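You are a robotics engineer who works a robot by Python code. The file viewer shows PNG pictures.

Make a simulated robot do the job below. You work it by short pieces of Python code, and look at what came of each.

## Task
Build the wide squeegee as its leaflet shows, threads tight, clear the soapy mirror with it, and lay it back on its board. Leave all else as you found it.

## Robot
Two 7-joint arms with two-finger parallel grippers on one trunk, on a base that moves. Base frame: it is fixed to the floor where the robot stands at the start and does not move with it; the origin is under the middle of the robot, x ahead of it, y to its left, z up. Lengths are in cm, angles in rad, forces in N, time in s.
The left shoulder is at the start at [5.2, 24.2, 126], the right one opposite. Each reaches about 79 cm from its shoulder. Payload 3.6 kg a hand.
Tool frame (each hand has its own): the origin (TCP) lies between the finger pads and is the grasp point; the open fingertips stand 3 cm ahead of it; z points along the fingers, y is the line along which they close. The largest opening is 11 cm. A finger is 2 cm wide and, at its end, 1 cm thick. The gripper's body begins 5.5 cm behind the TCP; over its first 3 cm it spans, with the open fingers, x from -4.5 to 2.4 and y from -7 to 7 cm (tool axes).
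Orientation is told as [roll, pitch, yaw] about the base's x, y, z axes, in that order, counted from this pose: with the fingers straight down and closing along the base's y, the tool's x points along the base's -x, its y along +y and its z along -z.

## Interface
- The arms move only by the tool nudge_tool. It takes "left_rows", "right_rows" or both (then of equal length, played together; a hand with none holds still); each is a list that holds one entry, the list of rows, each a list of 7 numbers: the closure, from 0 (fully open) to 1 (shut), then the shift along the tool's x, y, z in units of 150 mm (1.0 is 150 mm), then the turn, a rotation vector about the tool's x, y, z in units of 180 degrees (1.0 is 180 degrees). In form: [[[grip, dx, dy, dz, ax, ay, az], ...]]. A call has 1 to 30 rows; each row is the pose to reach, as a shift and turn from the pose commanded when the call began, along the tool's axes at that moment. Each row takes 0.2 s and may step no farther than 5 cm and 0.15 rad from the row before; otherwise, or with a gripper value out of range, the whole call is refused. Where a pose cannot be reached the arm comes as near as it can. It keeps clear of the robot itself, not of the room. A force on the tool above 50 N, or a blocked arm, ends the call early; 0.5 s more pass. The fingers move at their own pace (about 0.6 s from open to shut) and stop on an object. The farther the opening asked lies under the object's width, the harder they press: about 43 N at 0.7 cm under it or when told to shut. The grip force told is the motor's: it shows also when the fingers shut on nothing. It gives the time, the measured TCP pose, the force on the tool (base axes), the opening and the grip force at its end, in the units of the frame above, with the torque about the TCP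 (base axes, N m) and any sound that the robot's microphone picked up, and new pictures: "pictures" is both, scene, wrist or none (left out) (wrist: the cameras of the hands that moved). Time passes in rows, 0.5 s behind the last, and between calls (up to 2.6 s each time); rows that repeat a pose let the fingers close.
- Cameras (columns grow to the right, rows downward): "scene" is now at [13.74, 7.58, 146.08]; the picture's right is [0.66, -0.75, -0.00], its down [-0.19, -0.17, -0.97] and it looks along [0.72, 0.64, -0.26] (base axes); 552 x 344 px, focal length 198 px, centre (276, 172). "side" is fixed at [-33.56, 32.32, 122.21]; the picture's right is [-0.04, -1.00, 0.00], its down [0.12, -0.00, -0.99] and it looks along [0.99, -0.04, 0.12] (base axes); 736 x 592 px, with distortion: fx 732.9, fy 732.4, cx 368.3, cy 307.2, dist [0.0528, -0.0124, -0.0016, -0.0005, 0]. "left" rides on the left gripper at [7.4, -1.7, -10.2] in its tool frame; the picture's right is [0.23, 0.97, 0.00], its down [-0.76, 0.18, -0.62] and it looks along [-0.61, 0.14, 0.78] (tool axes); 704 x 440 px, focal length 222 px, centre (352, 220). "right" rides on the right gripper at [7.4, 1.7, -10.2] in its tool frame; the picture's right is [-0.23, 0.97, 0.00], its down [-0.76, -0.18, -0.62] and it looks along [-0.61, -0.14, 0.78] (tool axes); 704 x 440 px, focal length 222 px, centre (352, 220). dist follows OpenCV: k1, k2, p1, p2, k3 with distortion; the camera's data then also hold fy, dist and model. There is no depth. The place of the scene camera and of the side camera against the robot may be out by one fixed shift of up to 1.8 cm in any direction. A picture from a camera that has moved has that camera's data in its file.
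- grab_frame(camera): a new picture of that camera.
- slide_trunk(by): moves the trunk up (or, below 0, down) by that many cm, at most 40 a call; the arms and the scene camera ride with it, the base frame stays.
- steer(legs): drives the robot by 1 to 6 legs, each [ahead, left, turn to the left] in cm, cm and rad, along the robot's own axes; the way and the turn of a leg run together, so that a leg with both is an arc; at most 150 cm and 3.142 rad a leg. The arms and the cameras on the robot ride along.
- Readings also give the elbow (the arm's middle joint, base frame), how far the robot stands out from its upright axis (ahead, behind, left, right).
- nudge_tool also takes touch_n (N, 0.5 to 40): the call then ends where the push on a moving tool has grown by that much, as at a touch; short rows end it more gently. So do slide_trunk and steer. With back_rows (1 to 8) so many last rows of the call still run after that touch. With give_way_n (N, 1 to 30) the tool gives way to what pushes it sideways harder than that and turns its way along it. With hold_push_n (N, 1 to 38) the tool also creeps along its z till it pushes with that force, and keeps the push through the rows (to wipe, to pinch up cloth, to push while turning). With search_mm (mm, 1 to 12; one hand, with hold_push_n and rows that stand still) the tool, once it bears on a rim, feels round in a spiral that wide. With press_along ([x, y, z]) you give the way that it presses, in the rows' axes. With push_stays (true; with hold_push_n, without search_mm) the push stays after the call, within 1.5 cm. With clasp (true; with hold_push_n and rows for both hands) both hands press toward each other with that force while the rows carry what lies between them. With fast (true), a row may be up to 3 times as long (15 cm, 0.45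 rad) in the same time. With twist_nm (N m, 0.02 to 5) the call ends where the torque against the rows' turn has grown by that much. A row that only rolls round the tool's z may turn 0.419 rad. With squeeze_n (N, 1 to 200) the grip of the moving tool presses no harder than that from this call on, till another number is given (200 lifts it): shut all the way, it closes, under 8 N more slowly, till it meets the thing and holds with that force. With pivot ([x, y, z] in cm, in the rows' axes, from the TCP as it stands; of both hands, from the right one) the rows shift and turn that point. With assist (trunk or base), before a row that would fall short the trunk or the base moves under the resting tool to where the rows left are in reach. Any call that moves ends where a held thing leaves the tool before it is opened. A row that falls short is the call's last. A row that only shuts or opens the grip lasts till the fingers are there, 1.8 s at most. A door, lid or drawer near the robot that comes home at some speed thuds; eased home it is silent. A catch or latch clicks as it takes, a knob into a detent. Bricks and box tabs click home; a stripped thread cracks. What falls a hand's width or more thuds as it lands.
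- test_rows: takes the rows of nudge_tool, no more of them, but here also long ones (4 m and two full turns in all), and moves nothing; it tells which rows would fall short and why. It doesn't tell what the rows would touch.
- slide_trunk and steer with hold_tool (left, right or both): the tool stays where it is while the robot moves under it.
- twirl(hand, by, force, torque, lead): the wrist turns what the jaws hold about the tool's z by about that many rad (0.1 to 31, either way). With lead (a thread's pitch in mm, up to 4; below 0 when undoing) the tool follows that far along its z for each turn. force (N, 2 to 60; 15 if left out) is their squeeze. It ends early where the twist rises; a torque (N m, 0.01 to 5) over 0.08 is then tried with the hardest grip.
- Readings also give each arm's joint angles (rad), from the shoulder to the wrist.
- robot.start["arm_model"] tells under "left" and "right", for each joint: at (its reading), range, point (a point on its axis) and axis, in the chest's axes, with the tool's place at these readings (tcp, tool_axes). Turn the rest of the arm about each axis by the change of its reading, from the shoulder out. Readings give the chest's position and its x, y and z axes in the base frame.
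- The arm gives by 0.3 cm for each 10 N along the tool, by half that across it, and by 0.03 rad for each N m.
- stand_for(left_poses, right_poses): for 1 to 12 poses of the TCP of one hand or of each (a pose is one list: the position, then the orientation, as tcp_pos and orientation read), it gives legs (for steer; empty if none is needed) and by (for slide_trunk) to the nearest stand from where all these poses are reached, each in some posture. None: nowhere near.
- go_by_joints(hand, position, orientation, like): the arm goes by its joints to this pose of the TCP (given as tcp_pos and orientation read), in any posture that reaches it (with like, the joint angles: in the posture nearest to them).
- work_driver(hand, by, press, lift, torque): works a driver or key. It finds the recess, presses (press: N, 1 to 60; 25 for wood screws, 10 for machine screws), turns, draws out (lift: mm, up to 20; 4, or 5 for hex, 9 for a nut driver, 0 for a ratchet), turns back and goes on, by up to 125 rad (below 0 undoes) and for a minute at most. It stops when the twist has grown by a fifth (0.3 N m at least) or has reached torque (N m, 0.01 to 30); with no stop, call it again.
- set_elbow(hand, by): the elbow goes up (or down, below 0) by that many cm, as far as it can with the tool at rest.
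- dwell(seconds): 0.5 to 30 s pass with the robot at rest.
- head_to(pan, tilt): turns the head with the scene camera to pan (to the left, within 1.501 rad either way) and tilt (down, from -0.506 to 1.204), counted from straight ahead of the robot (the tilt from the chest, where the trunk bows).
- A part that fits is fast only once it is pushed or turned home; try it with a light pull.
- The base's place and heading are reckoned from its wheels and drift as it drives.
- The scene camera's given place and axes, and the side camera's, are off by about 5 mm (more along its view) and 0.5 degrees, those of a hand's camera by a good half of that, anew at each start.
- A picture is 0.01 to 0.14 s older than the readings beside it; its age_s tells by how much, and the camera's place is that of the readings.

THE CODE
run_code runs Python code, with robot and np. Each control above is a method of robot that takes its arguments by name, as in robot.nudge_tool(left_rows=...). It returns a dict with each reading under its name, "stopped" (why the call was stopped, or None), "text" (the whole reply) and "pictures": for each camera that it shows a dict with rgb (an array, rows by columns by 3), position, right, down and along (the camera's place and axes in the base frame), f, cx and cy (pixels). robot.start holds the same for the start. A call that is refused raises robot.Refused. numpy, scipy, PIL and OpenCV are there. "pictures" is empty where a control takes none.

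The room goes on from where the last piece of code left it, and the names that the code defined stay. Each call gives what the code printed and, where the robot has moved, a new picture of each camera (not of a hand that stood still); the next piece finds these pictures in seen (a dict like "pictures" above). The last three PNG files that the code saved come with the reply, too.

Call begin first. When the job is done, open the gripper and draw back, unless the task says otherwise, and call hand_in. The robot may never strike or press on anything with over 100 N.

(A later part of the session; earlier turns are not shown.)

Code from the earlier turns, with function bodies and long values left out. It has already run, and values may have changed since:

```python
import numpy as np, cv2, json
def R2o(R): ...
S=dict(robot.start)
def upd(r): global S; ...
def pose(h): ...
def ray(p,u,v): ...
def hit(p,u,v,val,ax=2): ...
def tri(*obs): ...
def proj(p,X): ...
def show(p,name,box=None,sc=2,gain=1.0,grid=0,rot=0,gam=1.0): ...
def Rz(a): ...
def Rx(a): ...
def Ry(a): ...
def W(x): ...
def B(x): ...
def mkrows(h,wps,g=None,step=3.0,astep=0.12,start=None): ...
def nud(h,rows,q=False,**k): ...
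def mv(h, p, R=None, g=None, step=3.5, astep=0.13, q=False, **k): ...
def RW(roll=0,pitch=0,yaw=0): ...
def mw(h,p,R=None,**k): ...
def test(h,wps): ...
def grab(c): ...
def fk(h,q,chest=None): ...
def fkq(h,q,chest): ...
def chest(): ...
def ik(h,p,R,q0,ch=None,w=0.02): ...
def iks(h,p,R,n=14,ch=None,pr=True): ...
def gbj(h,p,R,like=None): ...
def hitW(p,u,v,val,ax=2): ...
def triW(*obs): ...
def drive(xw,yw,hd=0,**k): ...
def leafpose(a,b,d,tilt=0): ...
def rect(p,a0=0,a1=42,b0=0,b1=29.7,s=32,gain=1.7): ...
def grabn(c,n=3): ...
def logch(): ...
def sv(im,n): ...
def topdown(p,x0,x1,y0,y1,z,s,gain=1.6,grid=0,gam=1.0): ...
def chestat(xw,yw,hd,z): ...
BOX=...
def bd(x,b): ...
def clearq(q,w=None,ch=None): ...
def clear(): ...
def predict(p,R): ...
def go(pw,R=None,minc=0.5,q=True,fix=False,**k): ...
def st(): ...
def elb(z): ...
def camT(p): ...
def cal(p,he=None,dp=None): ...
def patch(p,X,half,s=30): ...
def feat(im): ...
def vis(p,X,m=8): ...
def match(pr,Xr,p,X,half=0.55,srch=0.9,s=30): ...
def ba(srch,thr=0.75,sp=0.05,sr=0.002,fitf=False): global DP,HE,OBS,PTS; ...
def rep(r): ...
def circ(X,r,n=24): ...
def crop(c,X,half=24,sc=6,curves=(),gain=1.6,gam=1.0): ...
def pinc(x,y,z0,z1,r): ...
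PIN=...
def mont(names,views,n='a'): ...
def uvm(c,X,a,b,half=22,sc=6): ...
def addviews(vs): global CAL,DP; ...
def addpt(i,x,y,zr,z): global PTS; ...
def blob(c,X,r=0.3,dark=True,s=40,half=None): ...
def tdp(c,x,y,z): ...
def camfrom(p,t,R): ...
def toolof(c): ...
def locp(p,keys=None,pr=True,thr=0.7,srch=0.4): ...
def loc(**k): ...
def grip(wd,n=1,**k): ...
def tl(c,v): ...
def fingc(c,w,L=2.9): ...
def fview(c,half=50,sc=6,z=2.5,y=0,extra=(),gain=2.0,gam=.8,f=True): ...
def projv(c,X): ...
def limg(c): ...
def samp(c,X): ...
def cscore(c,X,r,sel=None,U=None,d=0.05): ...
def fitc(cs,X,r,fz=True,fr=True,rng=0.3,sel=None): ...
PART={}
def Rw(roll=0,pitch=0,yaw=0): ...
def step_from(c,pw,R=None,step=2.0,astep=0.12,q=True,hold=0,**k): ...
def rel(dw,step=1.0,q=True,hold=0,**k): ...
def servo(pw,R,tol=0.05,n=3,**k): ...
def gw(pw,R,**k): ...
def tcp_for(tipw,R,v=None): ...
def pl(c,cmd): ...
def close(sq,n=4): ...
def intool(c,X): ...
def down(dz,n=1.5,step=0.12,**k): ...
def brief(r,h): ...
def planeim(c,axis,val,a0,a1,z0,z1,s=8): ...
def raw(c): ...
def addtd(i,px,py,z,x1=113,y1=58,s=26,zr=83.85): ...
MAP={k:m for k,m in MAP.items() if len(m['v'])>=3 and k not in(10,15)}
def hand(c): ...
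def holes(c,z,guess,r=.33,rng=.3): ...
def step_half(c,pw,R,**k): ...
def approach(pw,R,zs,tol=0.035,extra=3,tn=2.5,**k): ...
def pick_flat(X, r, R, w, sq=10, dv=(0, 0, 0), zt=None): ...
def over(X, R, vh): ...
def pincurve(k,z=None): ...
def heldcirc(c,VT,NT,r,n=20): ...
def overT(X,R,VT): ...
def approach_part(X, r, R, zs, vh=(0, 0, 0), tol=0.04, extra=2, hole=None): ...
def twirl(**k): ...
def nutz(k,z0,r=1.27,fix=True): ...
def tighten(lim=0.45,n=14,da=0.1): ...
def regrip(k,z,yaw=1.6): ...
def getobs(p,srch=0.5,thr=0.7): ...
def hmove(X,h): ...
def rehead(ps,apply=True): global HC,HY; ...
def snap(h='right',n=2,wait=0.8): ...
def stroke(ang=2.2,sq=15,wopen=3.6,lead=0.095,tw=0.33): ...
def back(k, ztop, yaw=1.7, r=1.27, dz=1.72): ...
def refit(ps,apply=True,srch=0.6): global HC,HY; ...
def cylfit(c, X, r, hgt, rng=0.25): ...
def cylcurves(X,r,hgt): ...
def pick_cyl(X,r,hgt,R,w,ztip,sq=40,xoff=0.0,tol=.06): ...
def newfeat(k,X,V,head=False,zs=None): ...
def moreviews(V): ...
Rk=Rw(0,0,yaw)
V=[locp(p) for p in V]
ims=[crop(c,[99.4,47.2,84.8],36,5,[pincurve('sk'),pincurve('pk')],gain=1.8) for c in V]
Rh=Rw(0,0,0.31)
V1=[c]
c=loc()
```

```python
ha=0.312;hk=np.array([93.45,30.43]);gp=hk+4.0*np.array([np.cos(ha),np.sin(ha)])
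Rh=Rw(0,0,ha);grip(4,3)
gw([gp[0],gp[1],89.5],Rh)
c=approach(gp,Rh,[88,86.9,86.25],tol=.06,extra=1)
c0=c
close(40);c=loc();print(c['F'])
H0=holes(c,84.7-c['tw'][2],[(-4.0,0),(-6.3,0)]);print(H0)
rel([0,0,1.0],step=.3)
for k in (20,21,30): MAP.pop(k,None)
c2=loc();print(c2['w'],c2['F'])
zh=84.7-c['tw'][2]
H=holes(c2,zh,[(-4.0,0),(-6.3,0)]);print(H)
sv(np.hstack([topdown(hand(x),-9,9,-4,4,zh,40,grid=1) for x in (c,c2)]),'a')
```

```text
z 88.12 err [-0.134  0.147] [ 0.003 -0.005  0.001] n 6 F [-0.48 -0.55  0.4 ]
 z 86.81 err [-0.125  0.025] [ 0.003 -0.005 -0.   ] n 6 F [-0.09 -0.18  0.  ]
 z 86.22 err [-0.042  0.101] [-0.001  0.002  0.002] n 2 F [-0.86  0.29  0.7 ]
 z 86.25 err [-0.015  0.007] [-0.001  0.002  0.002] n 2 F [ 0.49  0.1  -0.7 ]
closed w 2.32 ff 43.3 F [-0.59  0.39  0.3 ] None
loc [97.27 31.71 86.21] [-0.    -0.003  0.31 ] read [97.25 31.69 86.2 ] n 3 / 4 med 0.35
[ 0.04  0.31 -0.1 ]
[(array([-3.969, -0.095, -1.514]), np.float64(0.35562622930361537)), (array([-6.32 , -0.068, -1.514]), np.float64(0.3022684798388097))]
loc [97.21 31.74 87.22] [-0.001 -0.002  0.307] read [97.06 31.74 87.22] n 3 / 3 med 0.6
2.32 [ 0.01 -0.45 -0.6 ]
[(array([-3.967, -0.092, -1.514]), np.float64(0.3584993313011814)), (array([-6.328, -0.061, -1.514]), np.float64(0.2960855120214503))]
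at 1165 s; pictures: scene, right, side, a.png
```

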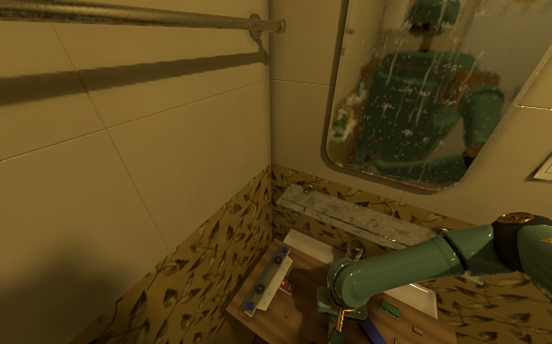

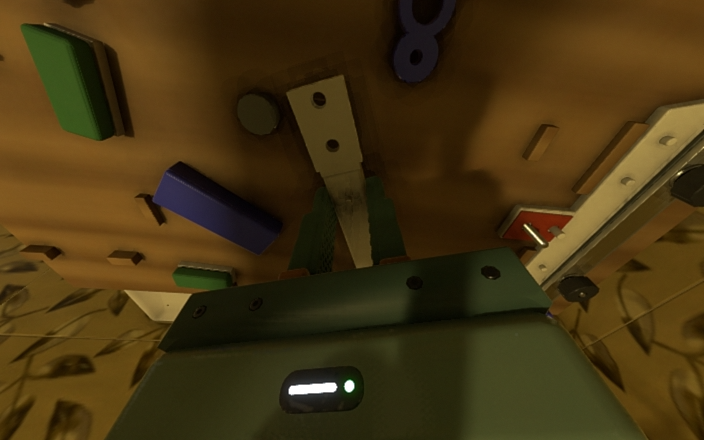

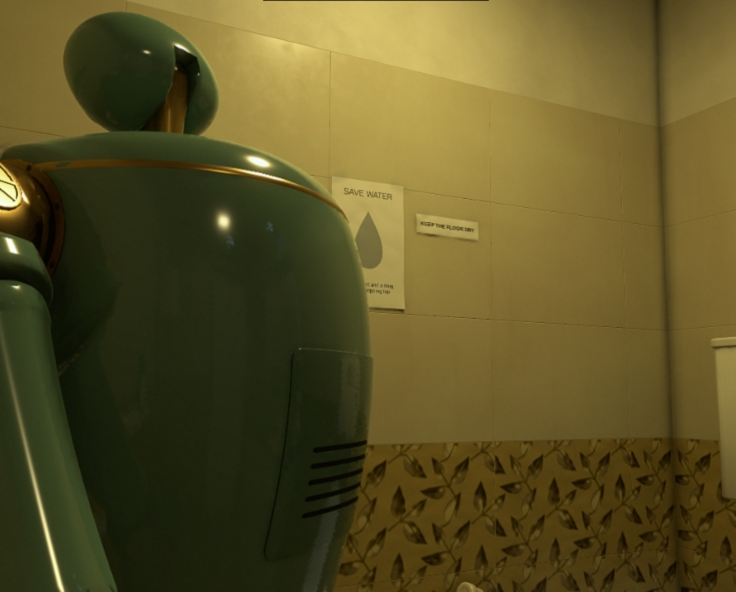

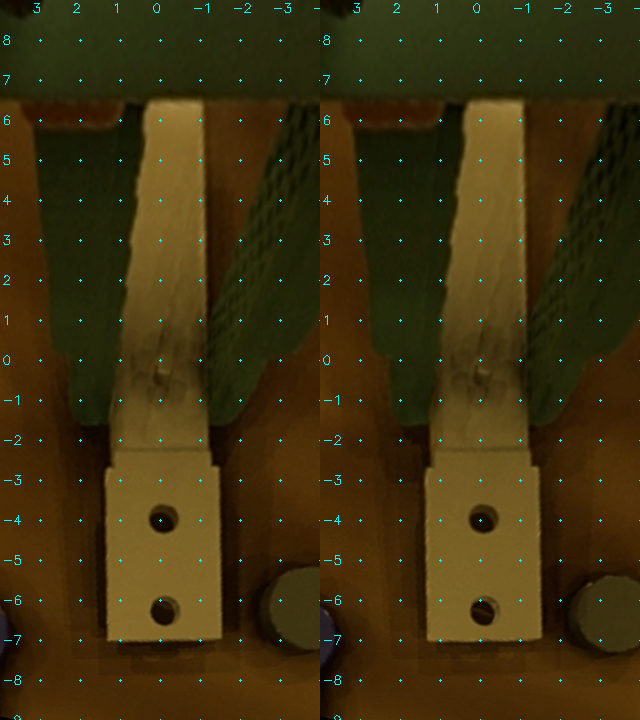

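```python
hs=np.array([-3.97,-.09,zh]);hp=np.array([-6.27,-.12,zh])
gw([96,34,89.5],Rh,step=1.5)
gw([96,38,95],Rh)
elb(124)
for y in (1.4,2.5,3.6,4.68):
    gw([96,38,95],Rw(0,0,y));st()
sk=np.array(PIN['sk'][:2]);pk=np.array(PIN['pk'][:2])
yaw=(np.arctan2(*(pk-sk)[::-1])-np.arctan2(hp[1]-hs[1],hp[0]-hs[0]))%(2*np.pi);Rk=Rw(0,0,yaw)
tp=over(np.r_[(sk+pk)/2,0],Rk,(hs+hp)/2);print(yaw,tp)
gw([tp[0]-3,tp[1]+2,91.5],Rk);c=loc()
sv(c['rgb'],'a');V=[c]
```

```text
tcp [96.02 38.01 94.96] [-0.007  0.001  1.407] F [ 0.62  0.15 -1.8 ] w 2.31 elb [107.62  14.74 126.39] q [ 1.37  0.69 -1.96  1.98  1.54 -1.39  1.12] (6.1, 'upper', 'wallF')
tcp [96.06 37.98 95.  ] [ 0.004 -0.003  2.499] F [-0.12 -0.49  0.  ] w 2.31 elb [107.66  14.6  126.55] q [ 1.39  0.69 -1.98  1.98  1.55 -1.36  0.02] (5.9, 'cam', 'glass')
tcp [95.98 38.   94.95] [ 0.002  0.002 -2.69 ] F [ 0.04  0.31 -0.5 ] w 2.31 elb [107.45  14.73 126.68] q [ 1.39  0.68 -1.98  1.98  1.54 -1.36 -1.07] (3.2, 'cam', 'glass')
tcp [96.03 38.05 94.97] [-0.002  0.006 -1.601] F [ 0.43  0.68 -0.6 ] w 2.31 elb [107.47  14.78 127.24] q [ 1.4   0.68 -2.    1.98  1.54 -1.34 -2.17] (5.9, 'upper', 'wallF')
4.669621148330032 [99.323 42.066  1.514]
loc [96.15 44.07 91.56] [ 0.001 -0.001 -1.614] read [96.05 44.11 91.58] n 4 / 11 med 1.1
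at 1177 s; pictures: scene, right, side, a.png
```

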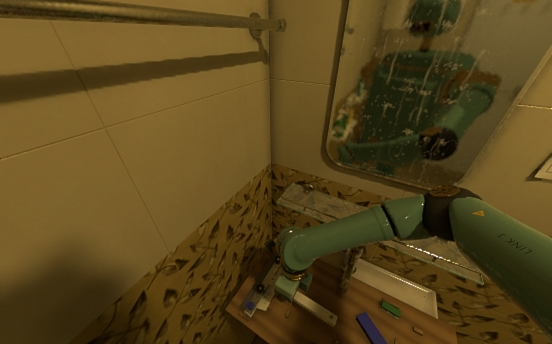

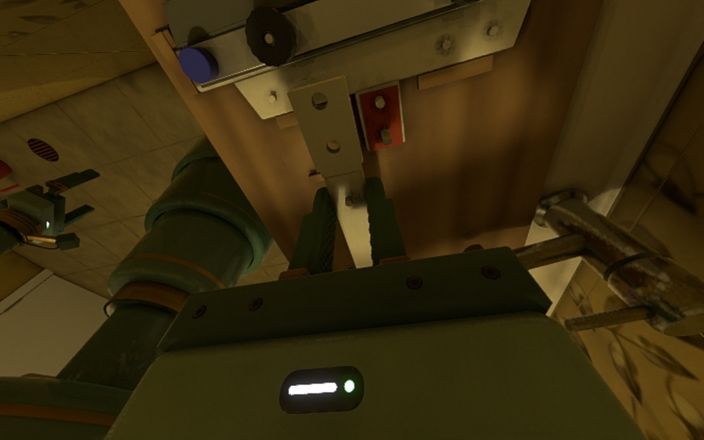

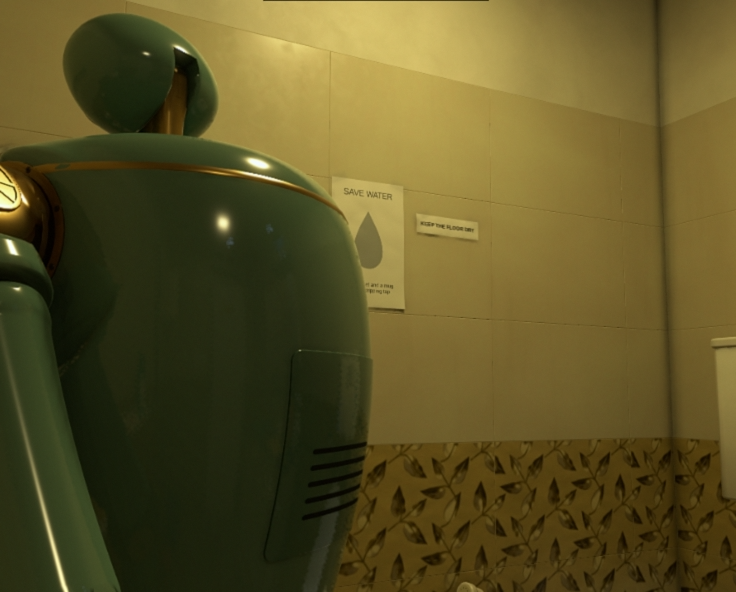

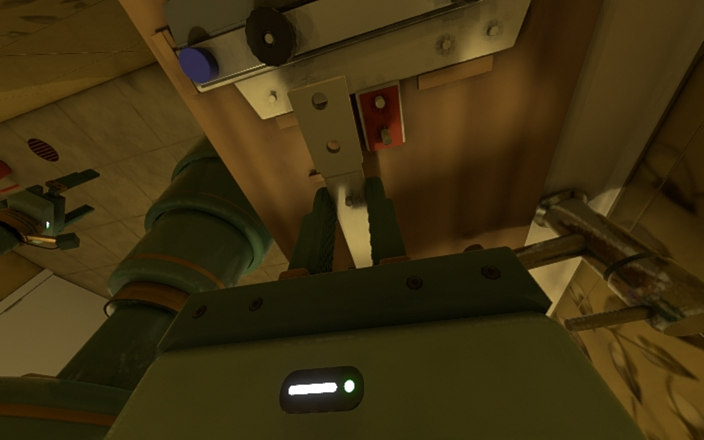

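```python
ex=[pincurve(k) for k in ('sk','pk','g1','g2','g3','g4')]
sv(crop(c,[101,48.5,84.3],90,5,ex,gain=2.2),'a')
for k in ('sk','pk','g1','g3','g4'):
    print(k,np.round(PIN[k][:2],2),fitc([c],PIN[k][:2]+[PIN[k][3]],.28 if k[0]!='g' else .22,fz=False,fr=True,rng=.24))
gw([tp[0],tp[1],91],Rk);c=loc();V.append(c)
sv(crop(c,[99.4,47.5,85.3],110,4,ex,gain=2.2),'b')
```

```text
sk [99.4  46.06] (array([99.351, 46.197, 86.26 ]), np.float64(0.2803654685984262))
pk [99.47 48.32] (array([99.457, 48.349, 85.05 ]), np.float64(0.319333980568252))
g1 [92.17 50.67] (array([92.327, 50.865, 84.2  ]), np.float64(0.1775509254391518))
g3 [104.13  50.35] (array([104.207,  50.334,  84.2  ]), np.float64(0.23689087748007948))
g4 [106.93  50.27] (array([106.818,  50.279,  84.2  ]), np.float64(0.22451386569339682))
loc [99.5  41.99 90.84] [ 0.001 -0.001 -1.611] read [99.53 42.06 90.95] n 6 / 12 med 0.8
at 1179 s; pictures: scene, right, side, a.png, b.png
```

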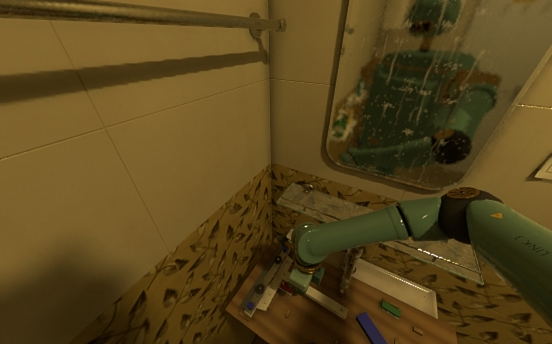

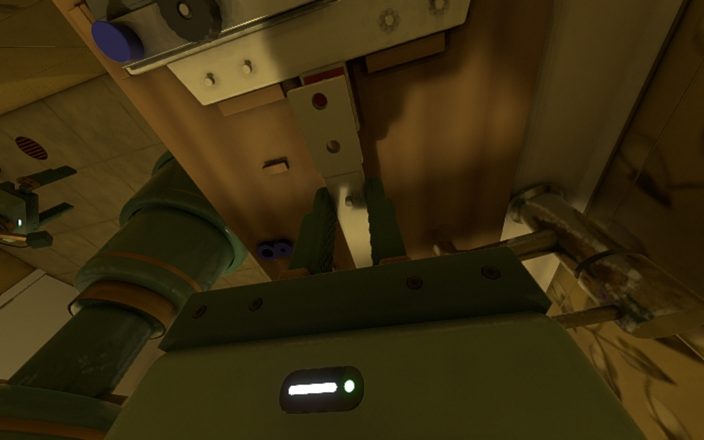

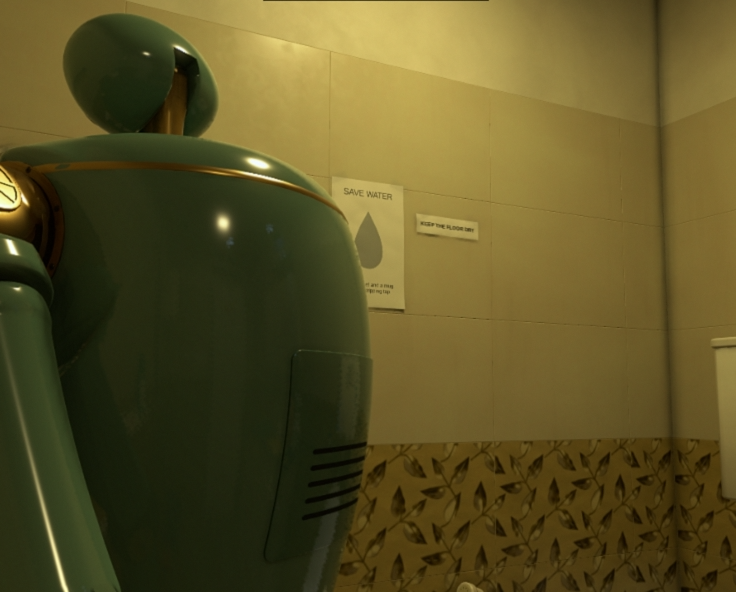

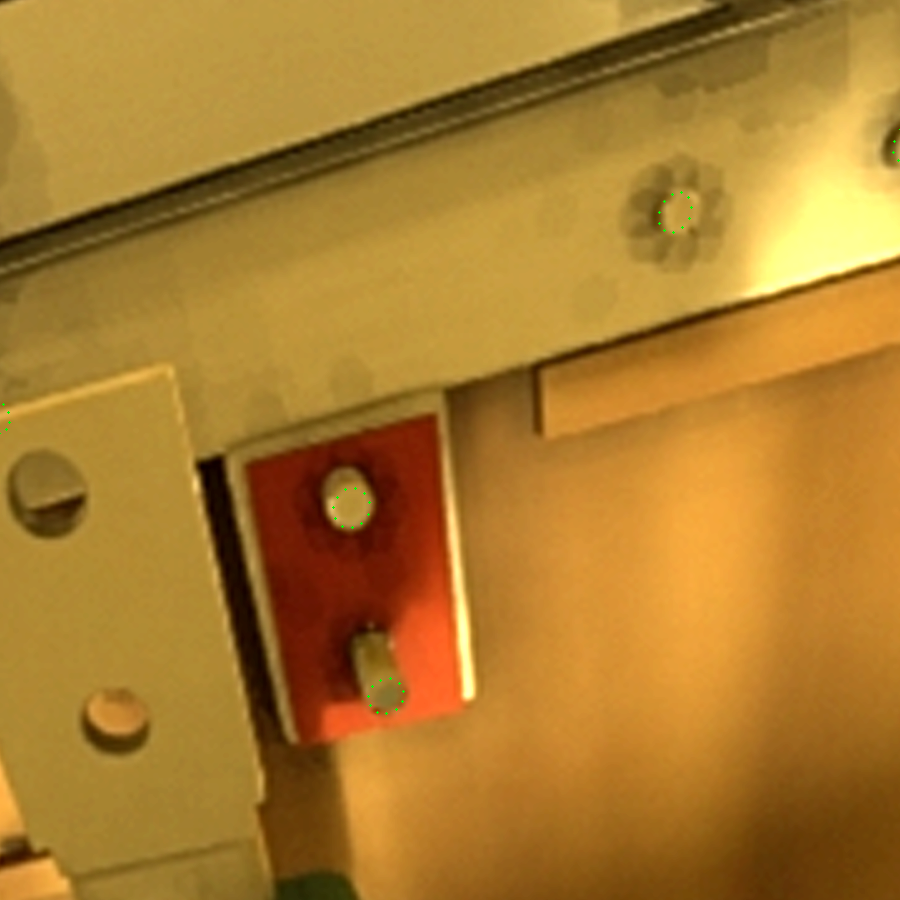

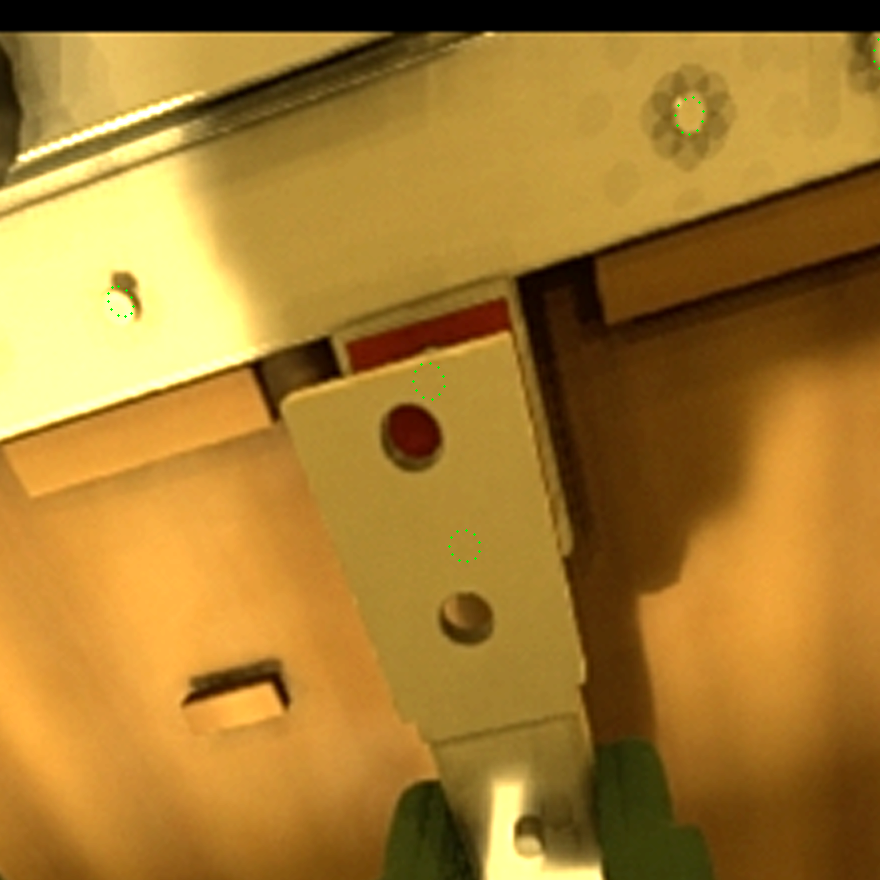

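```python
h=hand(c)
sv(crop(h,[-5.1,-.1,zh],42,10,[(circ(hs,.36,20),(0,255,0)),(circ(hp,.36,20),(0,255,0)),(circ(hs-[0,0,.64],.36,20),(255,0,0)),(circ(hp-[0,0,.64],.36,20),(255,0,0))],gain=2.2),'b')
c=approach(tp[:2],Rk,[89.8,89.1,88.65],tol=.04,extra=2)
sv(crop(c,[99.4,47.2,86.5],42,10,ex,gain=2.2),'a')
```

```text
z 89.84 err [-0.043 -0.065] [ 0.001  0.001 -0.002] n 5 F [ 0.04  0.09 -0.6 ]
 z 89.21 err [-0.057  0.042] [ 0.001  0.001 -0.002] n 5 F [ 0.29  0.86 -0.5 ]
 z 88.58 err [ 0.051 -0.008] [ 0.001  0.001 -0.002] n 5 F [ 0.58  0.06 -1.2 ]
 z 88.69 err [ 0.018 -0.033] [ 0.002  0.    -0.001] n 5 F [-0.23  0.22 -1.  ]
at 1185 s; pictures: scene, right, side, b.png, a.png
```

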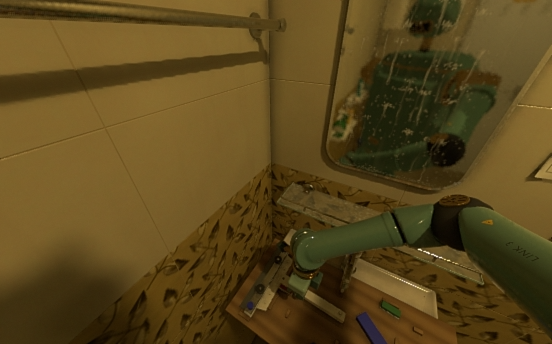

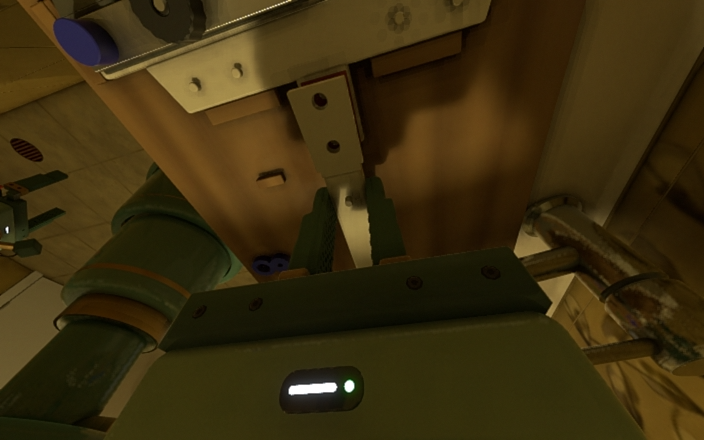

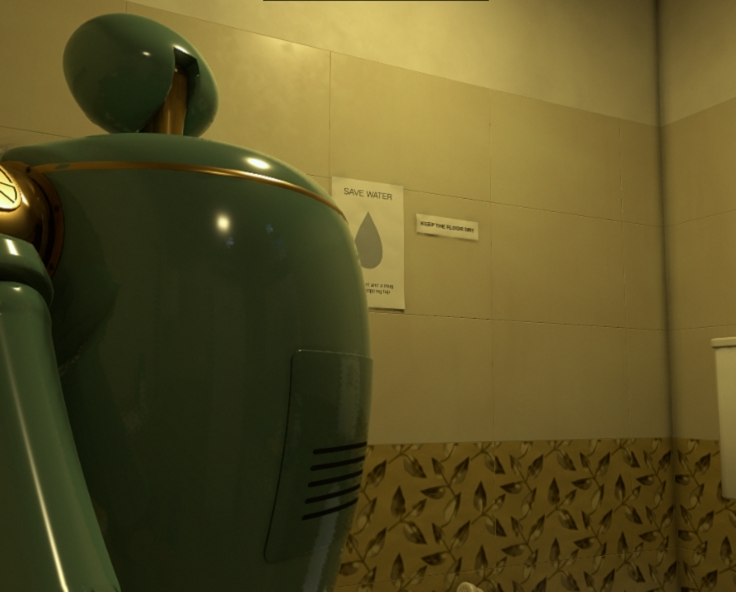

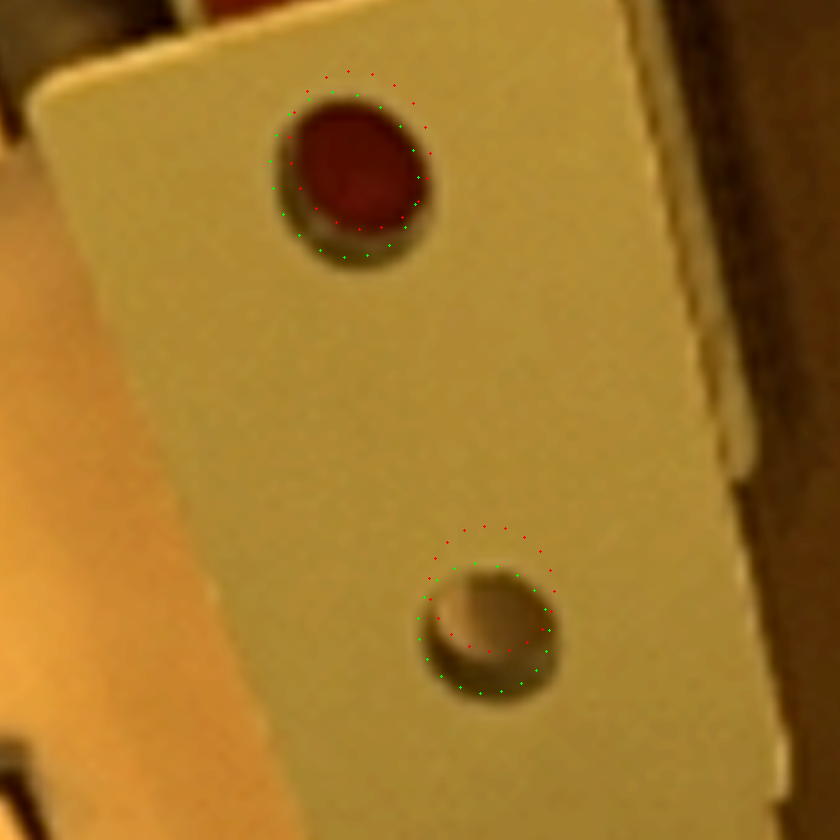

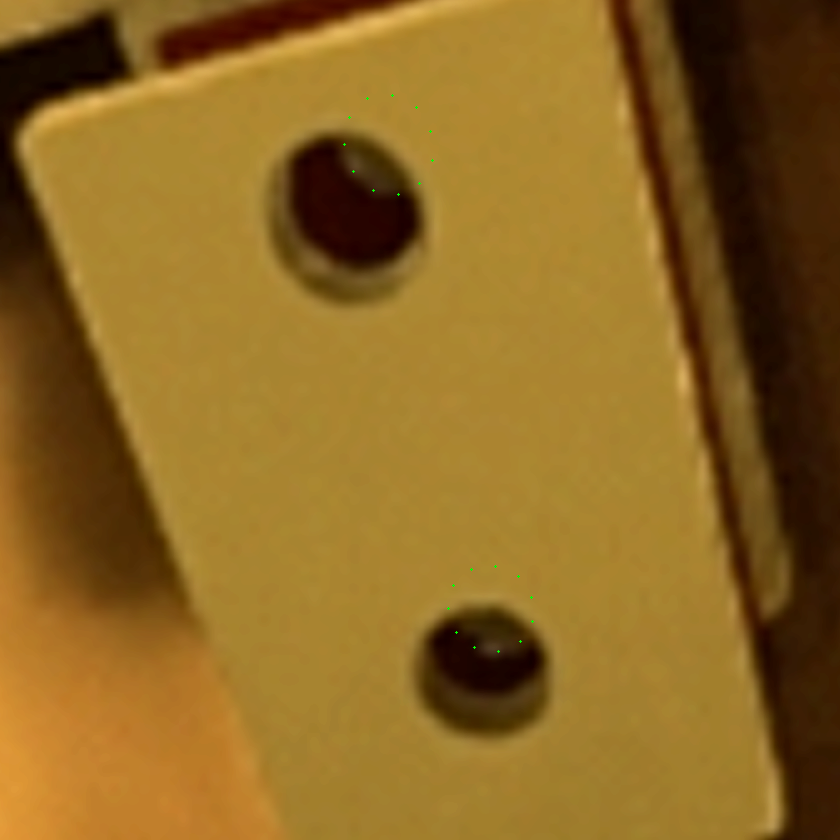

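```python
hs=np.array([-3.94,-.06,zh]);hp=np.array([-6.24,-.075,zh])
yaw=(np.arctan2(*(pk-sk)[::-1])-np.arctan2(hp[1]-hs[1],hp[0]-hs[0]))%(2*np.pi);Rk=Rw(0,0,yaw)
tp=over(np.r_[(sk+pk)/2,0],Rk,(hs+hp)/2);print(yaw,tp)
c=approach(tp[:2],Rk,[88.6],tol=.04,extra=2)
ims=[]
for z in (88.15,87.6):
    r=step_half(c,[tp[0],tp[1],z],Rk,step=.1,touch_n=2.5);c=loc();print(c['F'])
    ims.append(crop(c,tl(c,[5.1,0,1.5]),42,6,ex,gain=2.2))
    if r['stopped']: break
sv(np.hstack(ims),'a')
```

```text
4.676142240291066 [99.32  42.097  1.514]
 z 88.61 err [-0.01  -0.017] [0.001 0.001 0.005] n 4 F [ 0.23 -0.22 -0.7 ]
loc [99.26 42.1  88.06] [ 0.002 -0.001 -1.612] read [99.14 42.14 88.03] n 4 / 11 med 1.0
[-0.8  -0.06 -0.7 ]
loc [99.34 42.12 87.61] [-0.001  0.002 -1.605] read [99.35 42.17 87.76] n 4 / 11 med 1.3
[-0.79 -0.51 -0.3 ]
at 1192 s; pictures: scene, right, side, a.png
```

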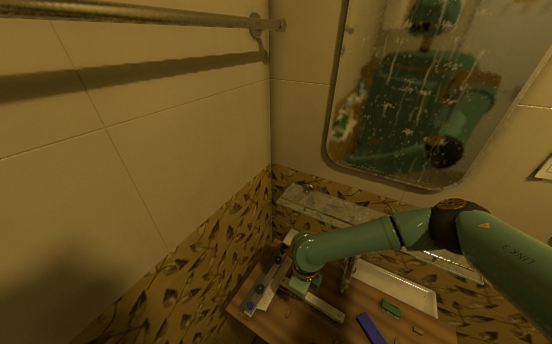

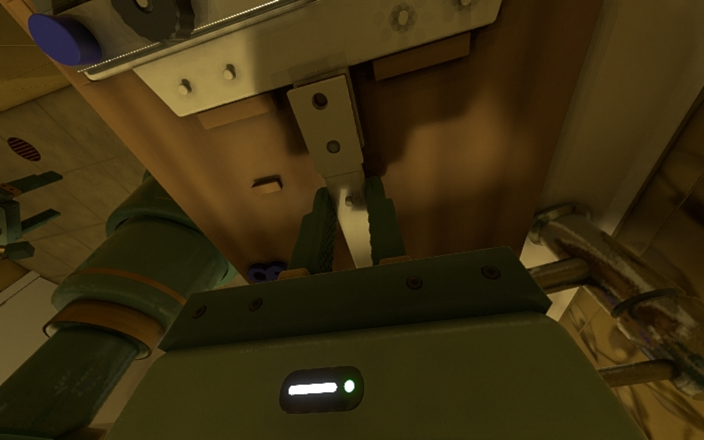

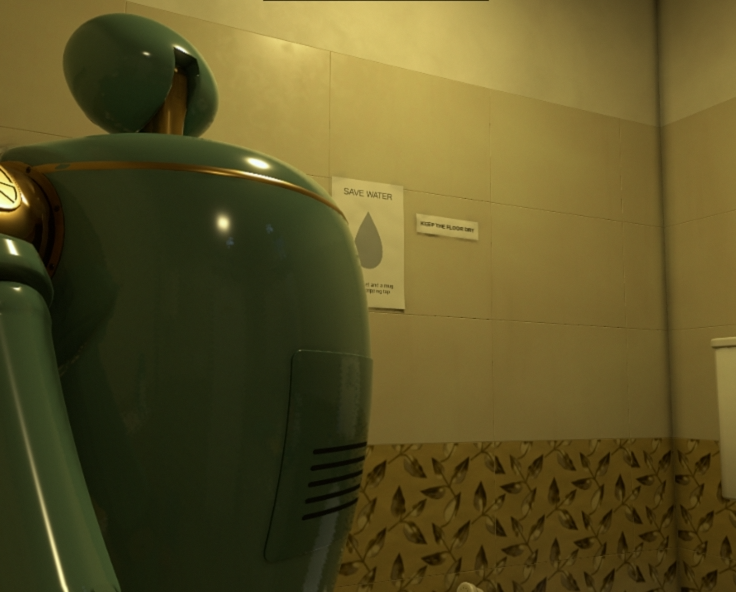

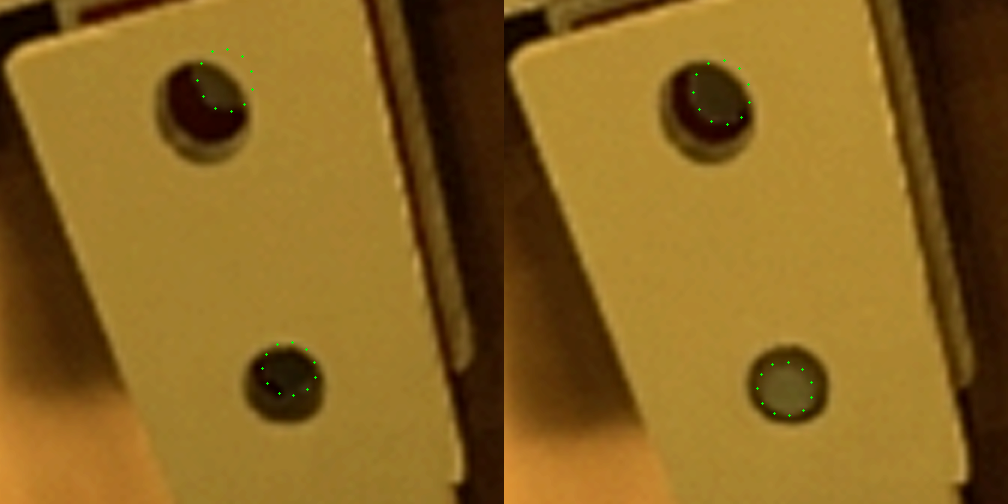

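```python
ims=[]
for z in (87.25,86.75,86.0):
    r=step_half(c,[tp[0],tp[1],z],Rk,step=.1,touch_n=3);c=loc();print(c['F'])
    ims.append(crop(c,tl(c,[5.1,0,1.5]),42,5,ex,gain=2.2))
    if r['stopped']: break
sv(np.hstack(ims),'a')
```

```text
loc [99.41 42.01 87.25] [-0.001  0.003 -1.604] read [99.42 42.12 87.27] n 4 / 12 med 1.1
[-1.61  0.1  -0.3 ]
right W [99.23 42.15 86.91] ori [-0.002  0.001 -1.608] F [ 0.69 -0.88 -0.4 ] M [-0.04 -0.   -0.04] w 2.31 elb [105.  19. 122.] ["stopped in row 6 (right hand): the force on the tool changed by as much as was asked; the commanded pose now lies on the row's line, as far along as the tool got"]
loc [99.33 42.12 86.78] [-0.002  0.    -1.606] read [99.24 42.14 86.9 ] n 5 / 10 med 1.0499999999999998
[-0.42  0.53  0.1 ]
at 1197 s; pictures: scene, right, side, a.png
```

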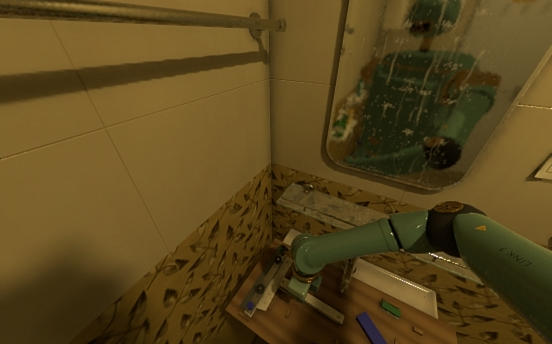

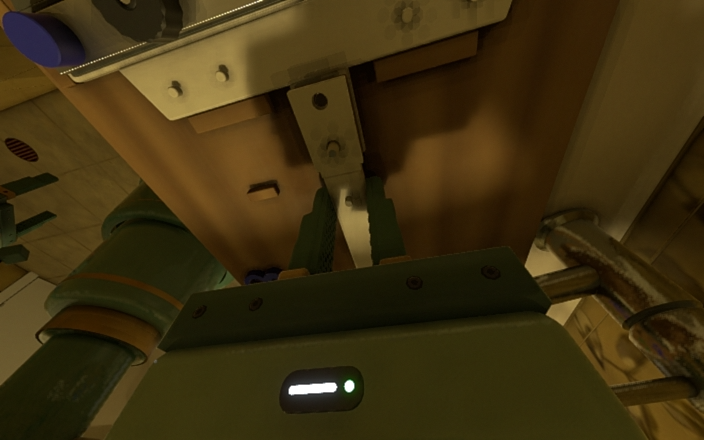

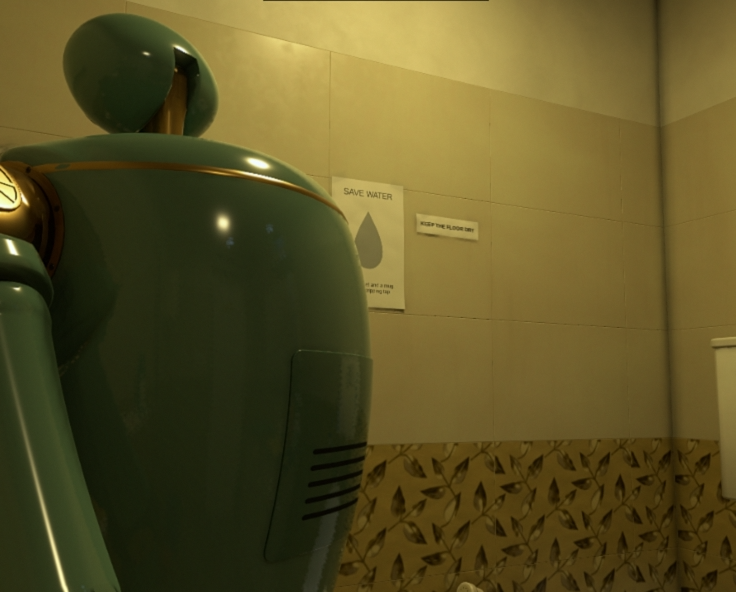

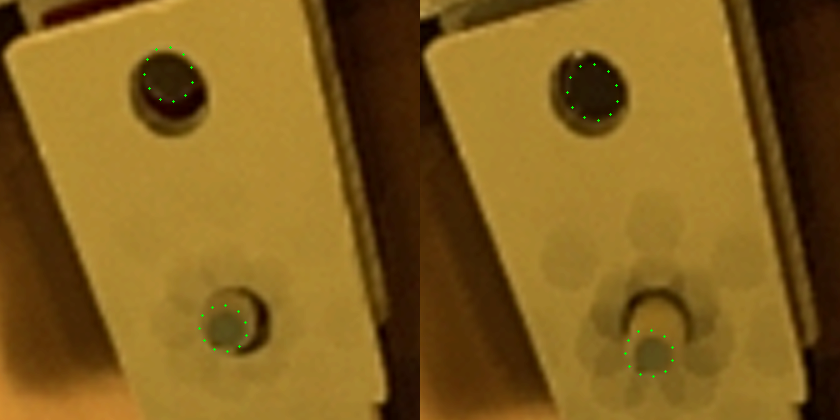

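```python
for i in range(4):
    r=down(max(0.1,W(S['right_tcp_pos'])[2]-85.95),4,step=.1,q=False)
    if W(r['right_tcp_pos'])[2]<86.35: break
c=loc();print(c['F'])
sv(crop(c,tl(c,[5.1,0,1.5]),50,7,ex,gain=2.2),'a')
```

```text
right W [99.36 42.12 86.46] ori [-0.005 -0.007 -1.605] F [-0.63  0.07  0.  ] M [-0.12 -0.04  0.03] w 2.31 elb [105.  19. 122.] ["stopped in row 7 (right hand): the force on the tool changed by as much as was asked; the commanded pose now lies on the row's line, as far along as the tool got"]
right W [99.24 42.27 86.17] ori [-0.005 -0.007 -1.602] F [0.03 0.54 0.5 ] M [-0.21 -0.03  0.03] w 2.31 elb [105.  19. 122.] ["stopped in row 6 (right hand): the force on the tool changed by as much as was asked; the commanded pose now lies on the row's line, as far along as the tool got"]
loc [99.29 42.08 86.21] [ 0.    -0.005 -1.609] read [99.24 42.23 86.2 ] n 4 / 9 med 1.4
[0.02 0.98 1.7 ]
at 1201 s; pictures: scene, right, side, a.png
```

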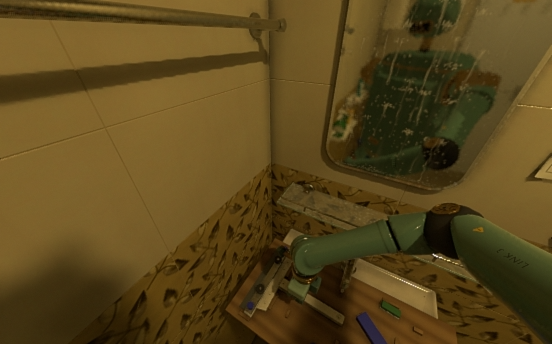

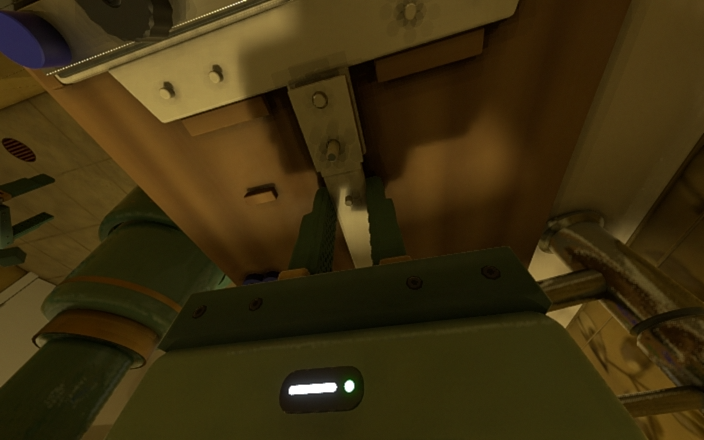

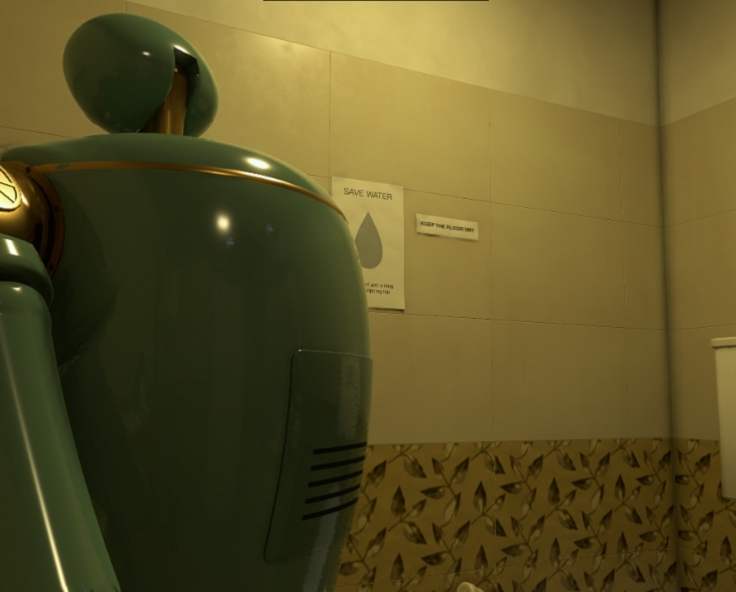

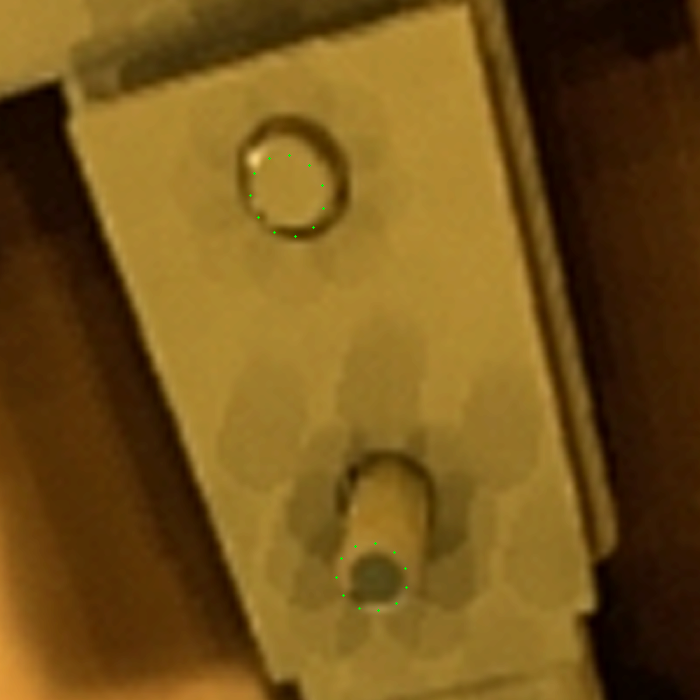

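```python
grip(3.6,4);rel([0,0,5],step=1.0);grip(6,3)
gw([96,42,94],Rk);elb(126)
for y in (3.6,2.5,1.54): gw([96,42,94],Rw(0,0,y))
Rk=Rw(0,0,1.54)
V=[]
for p in ([99.35,51.3,91],[96.3,47,91],[102.3,47,91]):
    gw(p,Rk);V.append(snap())
refit(V)
V=[locp(p) for p in V]
ex=[pincurve(k) for k in ('sk','pk','g1','g2','g3','g4')]
ims=[crop(c,[99.4,46.5,84.8],36,5,ex,gain=1.8) for c in V]
sv(np.hstack(ims),'a')
print({k:np.round(v,2) for k,v in PIN.items() if k in('sk','pk')})
sv(V[1]['rgb'],'b');st()
```

```text
head [-0.007  0.014 -0.001] board [ 0.013 -0.021  0.   ] [13, 7, 10] [[0.01, -0.02, -0.08], [0.01, 0.01, -0.02], [-0.01, 0.02, -0.03]]
loc [99.44 51.24 90.8 ] [-0.003  0.005  1.548] read [99.46 51.26 90.85] n 11 / 13 med 0.5
loc [96.23 47.1  91.31] [ 0.004 -0.004  1.538] read [96.17 47.15 91.33] n 7 / 7 med 0.3
loc [102.3   47.03  91.07] [ 0.001 -0.003  1.539] read [102.25  47.06  91.09] n 9 / 10 med 0.30000000000000004
{'sk': array([99.39, 46.07, 83.85, 86.26,  0.25]), 'pk': array([99.46, 48.33, 83.85, 85.05,  0.25])}
tcp [102.25  47.06  91.09] [ 0.003 -0.005  1.539] F [-1.84  0.09 -0.1 ] w 6.0 elb [105.14  21.67 123.61] q [ 1.3   0.44 -1.89  1.42  1.69 -1.28  0.61] (2.6, 'fore', 'glass')
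at 1217 s; pictures: scene, right, side, a.png, b.png
```

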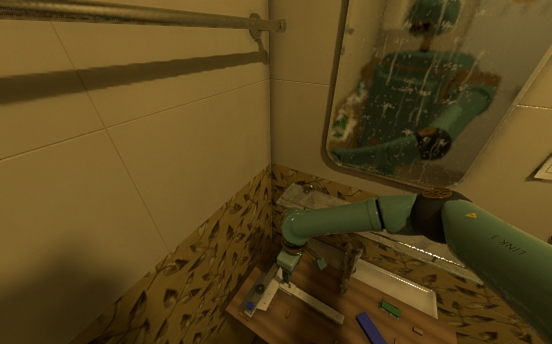

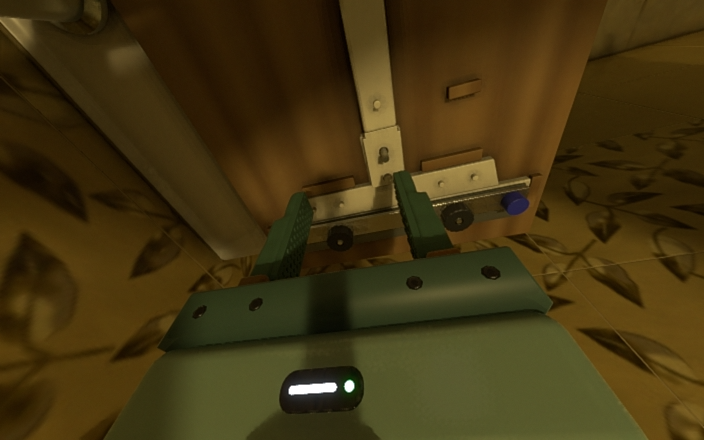

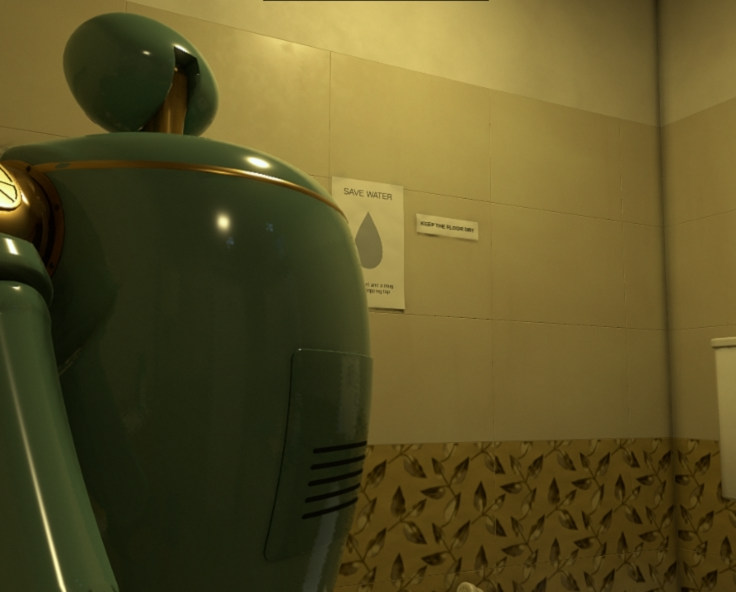

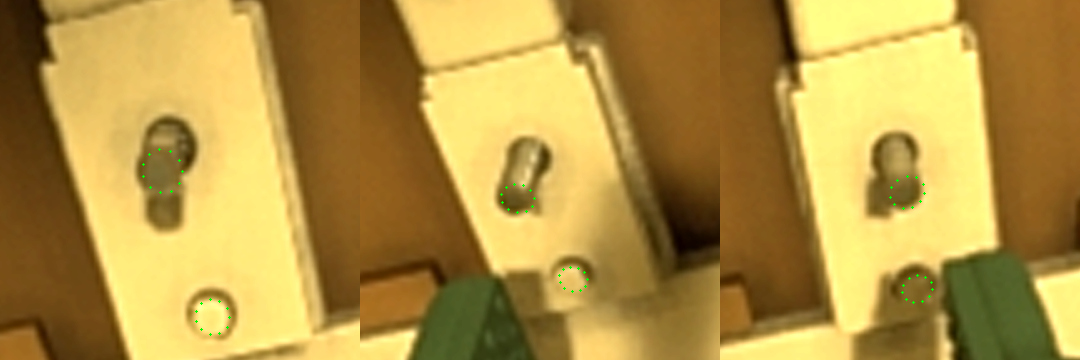

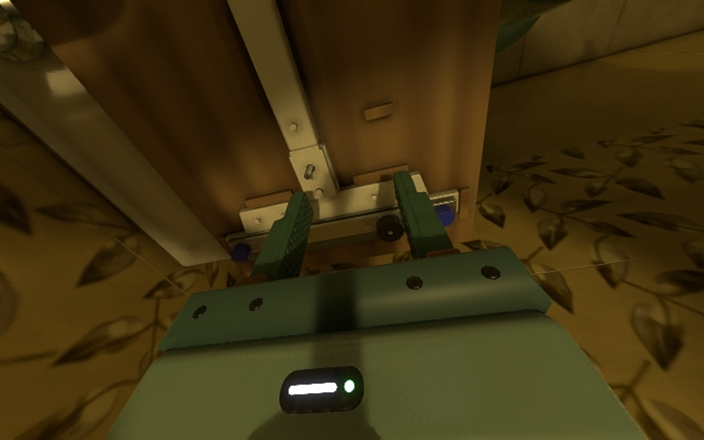

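```python
X,r_=fitc(V[1:],[99.3,42.4,85.0],.23,rng=.3);print(X,r_)
newfeat(60,X,[V[2],V[1]],True)
newfeat(61,[100.7,44.6,84.7],[V[2],V[1],V[0]],True)
newfeat(62,[97.95,44.7,84.7],[V[2],V[1],V[0]],True)
moreviews(V)
print(PART['wb'])
gw([93,35,93],Rw(0,0,0.7));Rp=Rw(0,0,0.1)
gw([88,27,92],Rp);elb(124)
c,c2=pick_flat(PART['wb'][0],1.16,Rp,3.3)
MAP.pop(24,None)
zw=83.35-c['tw'][2]
hw=hand(c2);o=fitc([hw],[0,0,zw],1.16,fz=False);i_=fitc([hw],o[0],.37,fz=False,rng=.12);print(o,i_)
sv(crop(hw,[0,0,zw],36,9,[(circ(*o),(0,255,0)),(circ(*i_),(0,255,0))],gain=2.2),'a')
```

```text
[99.288 42.576 85.269] 0.20411142501886081
60 no match
61 no match
62 [97.84 45.06 83.67] [0.02 0.02] 2
views added 12
views added 6
views added 9
(array([86.383, 25.774, 83.371]), np.float64(1.1635770431588772))
part at [86.32 25.78 83.37]
 z 87.06 err [-0.075  0.072] [ 0.002  0.001 -0.001] n 4 F [-0.28  0.35 -0.8 ]
 z 86.53 err [-0.115  0.075] [-0.005 -0.003 -0.002] n 4 F [-0.89 -0.24  0.  ]
 z 86.5 err [0.028 0.016] [-0.005 -0.004 -0.001] n 4 F [ 1.44 -0.23  0.1 ]
right W [86.24 25.98 85.94] ori [0.005 0.004 0.1  ] F [-0.63  0.3   0.8 ] M [-0.05 -0.03 -0.01] w 3.29 elb [104.   8. 118.] ["stopped in row 7 (right hand): the force on the tool changed by as much as was asked; the commanded pose now lies on the row's line, as far along as the tool got"]
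closed w 2.19 ff 12.4 F [ 1.18 -0.55  1.6 ] None
loc [86.24 25.88 85.93] [0.004 0.001 0.1  ] read [86.13 25.94 85.93] n 2 / 3 med 0.1
w 2.19
(array([ 0.136, -0.004, -2.579]), np.float64(1.1923196251414945)) (array([ 0.15 ,  0.006, -2.579]), np.float64(0.32765821119168265))
at 1235 s; pictures: scene, right, side, a.png
```

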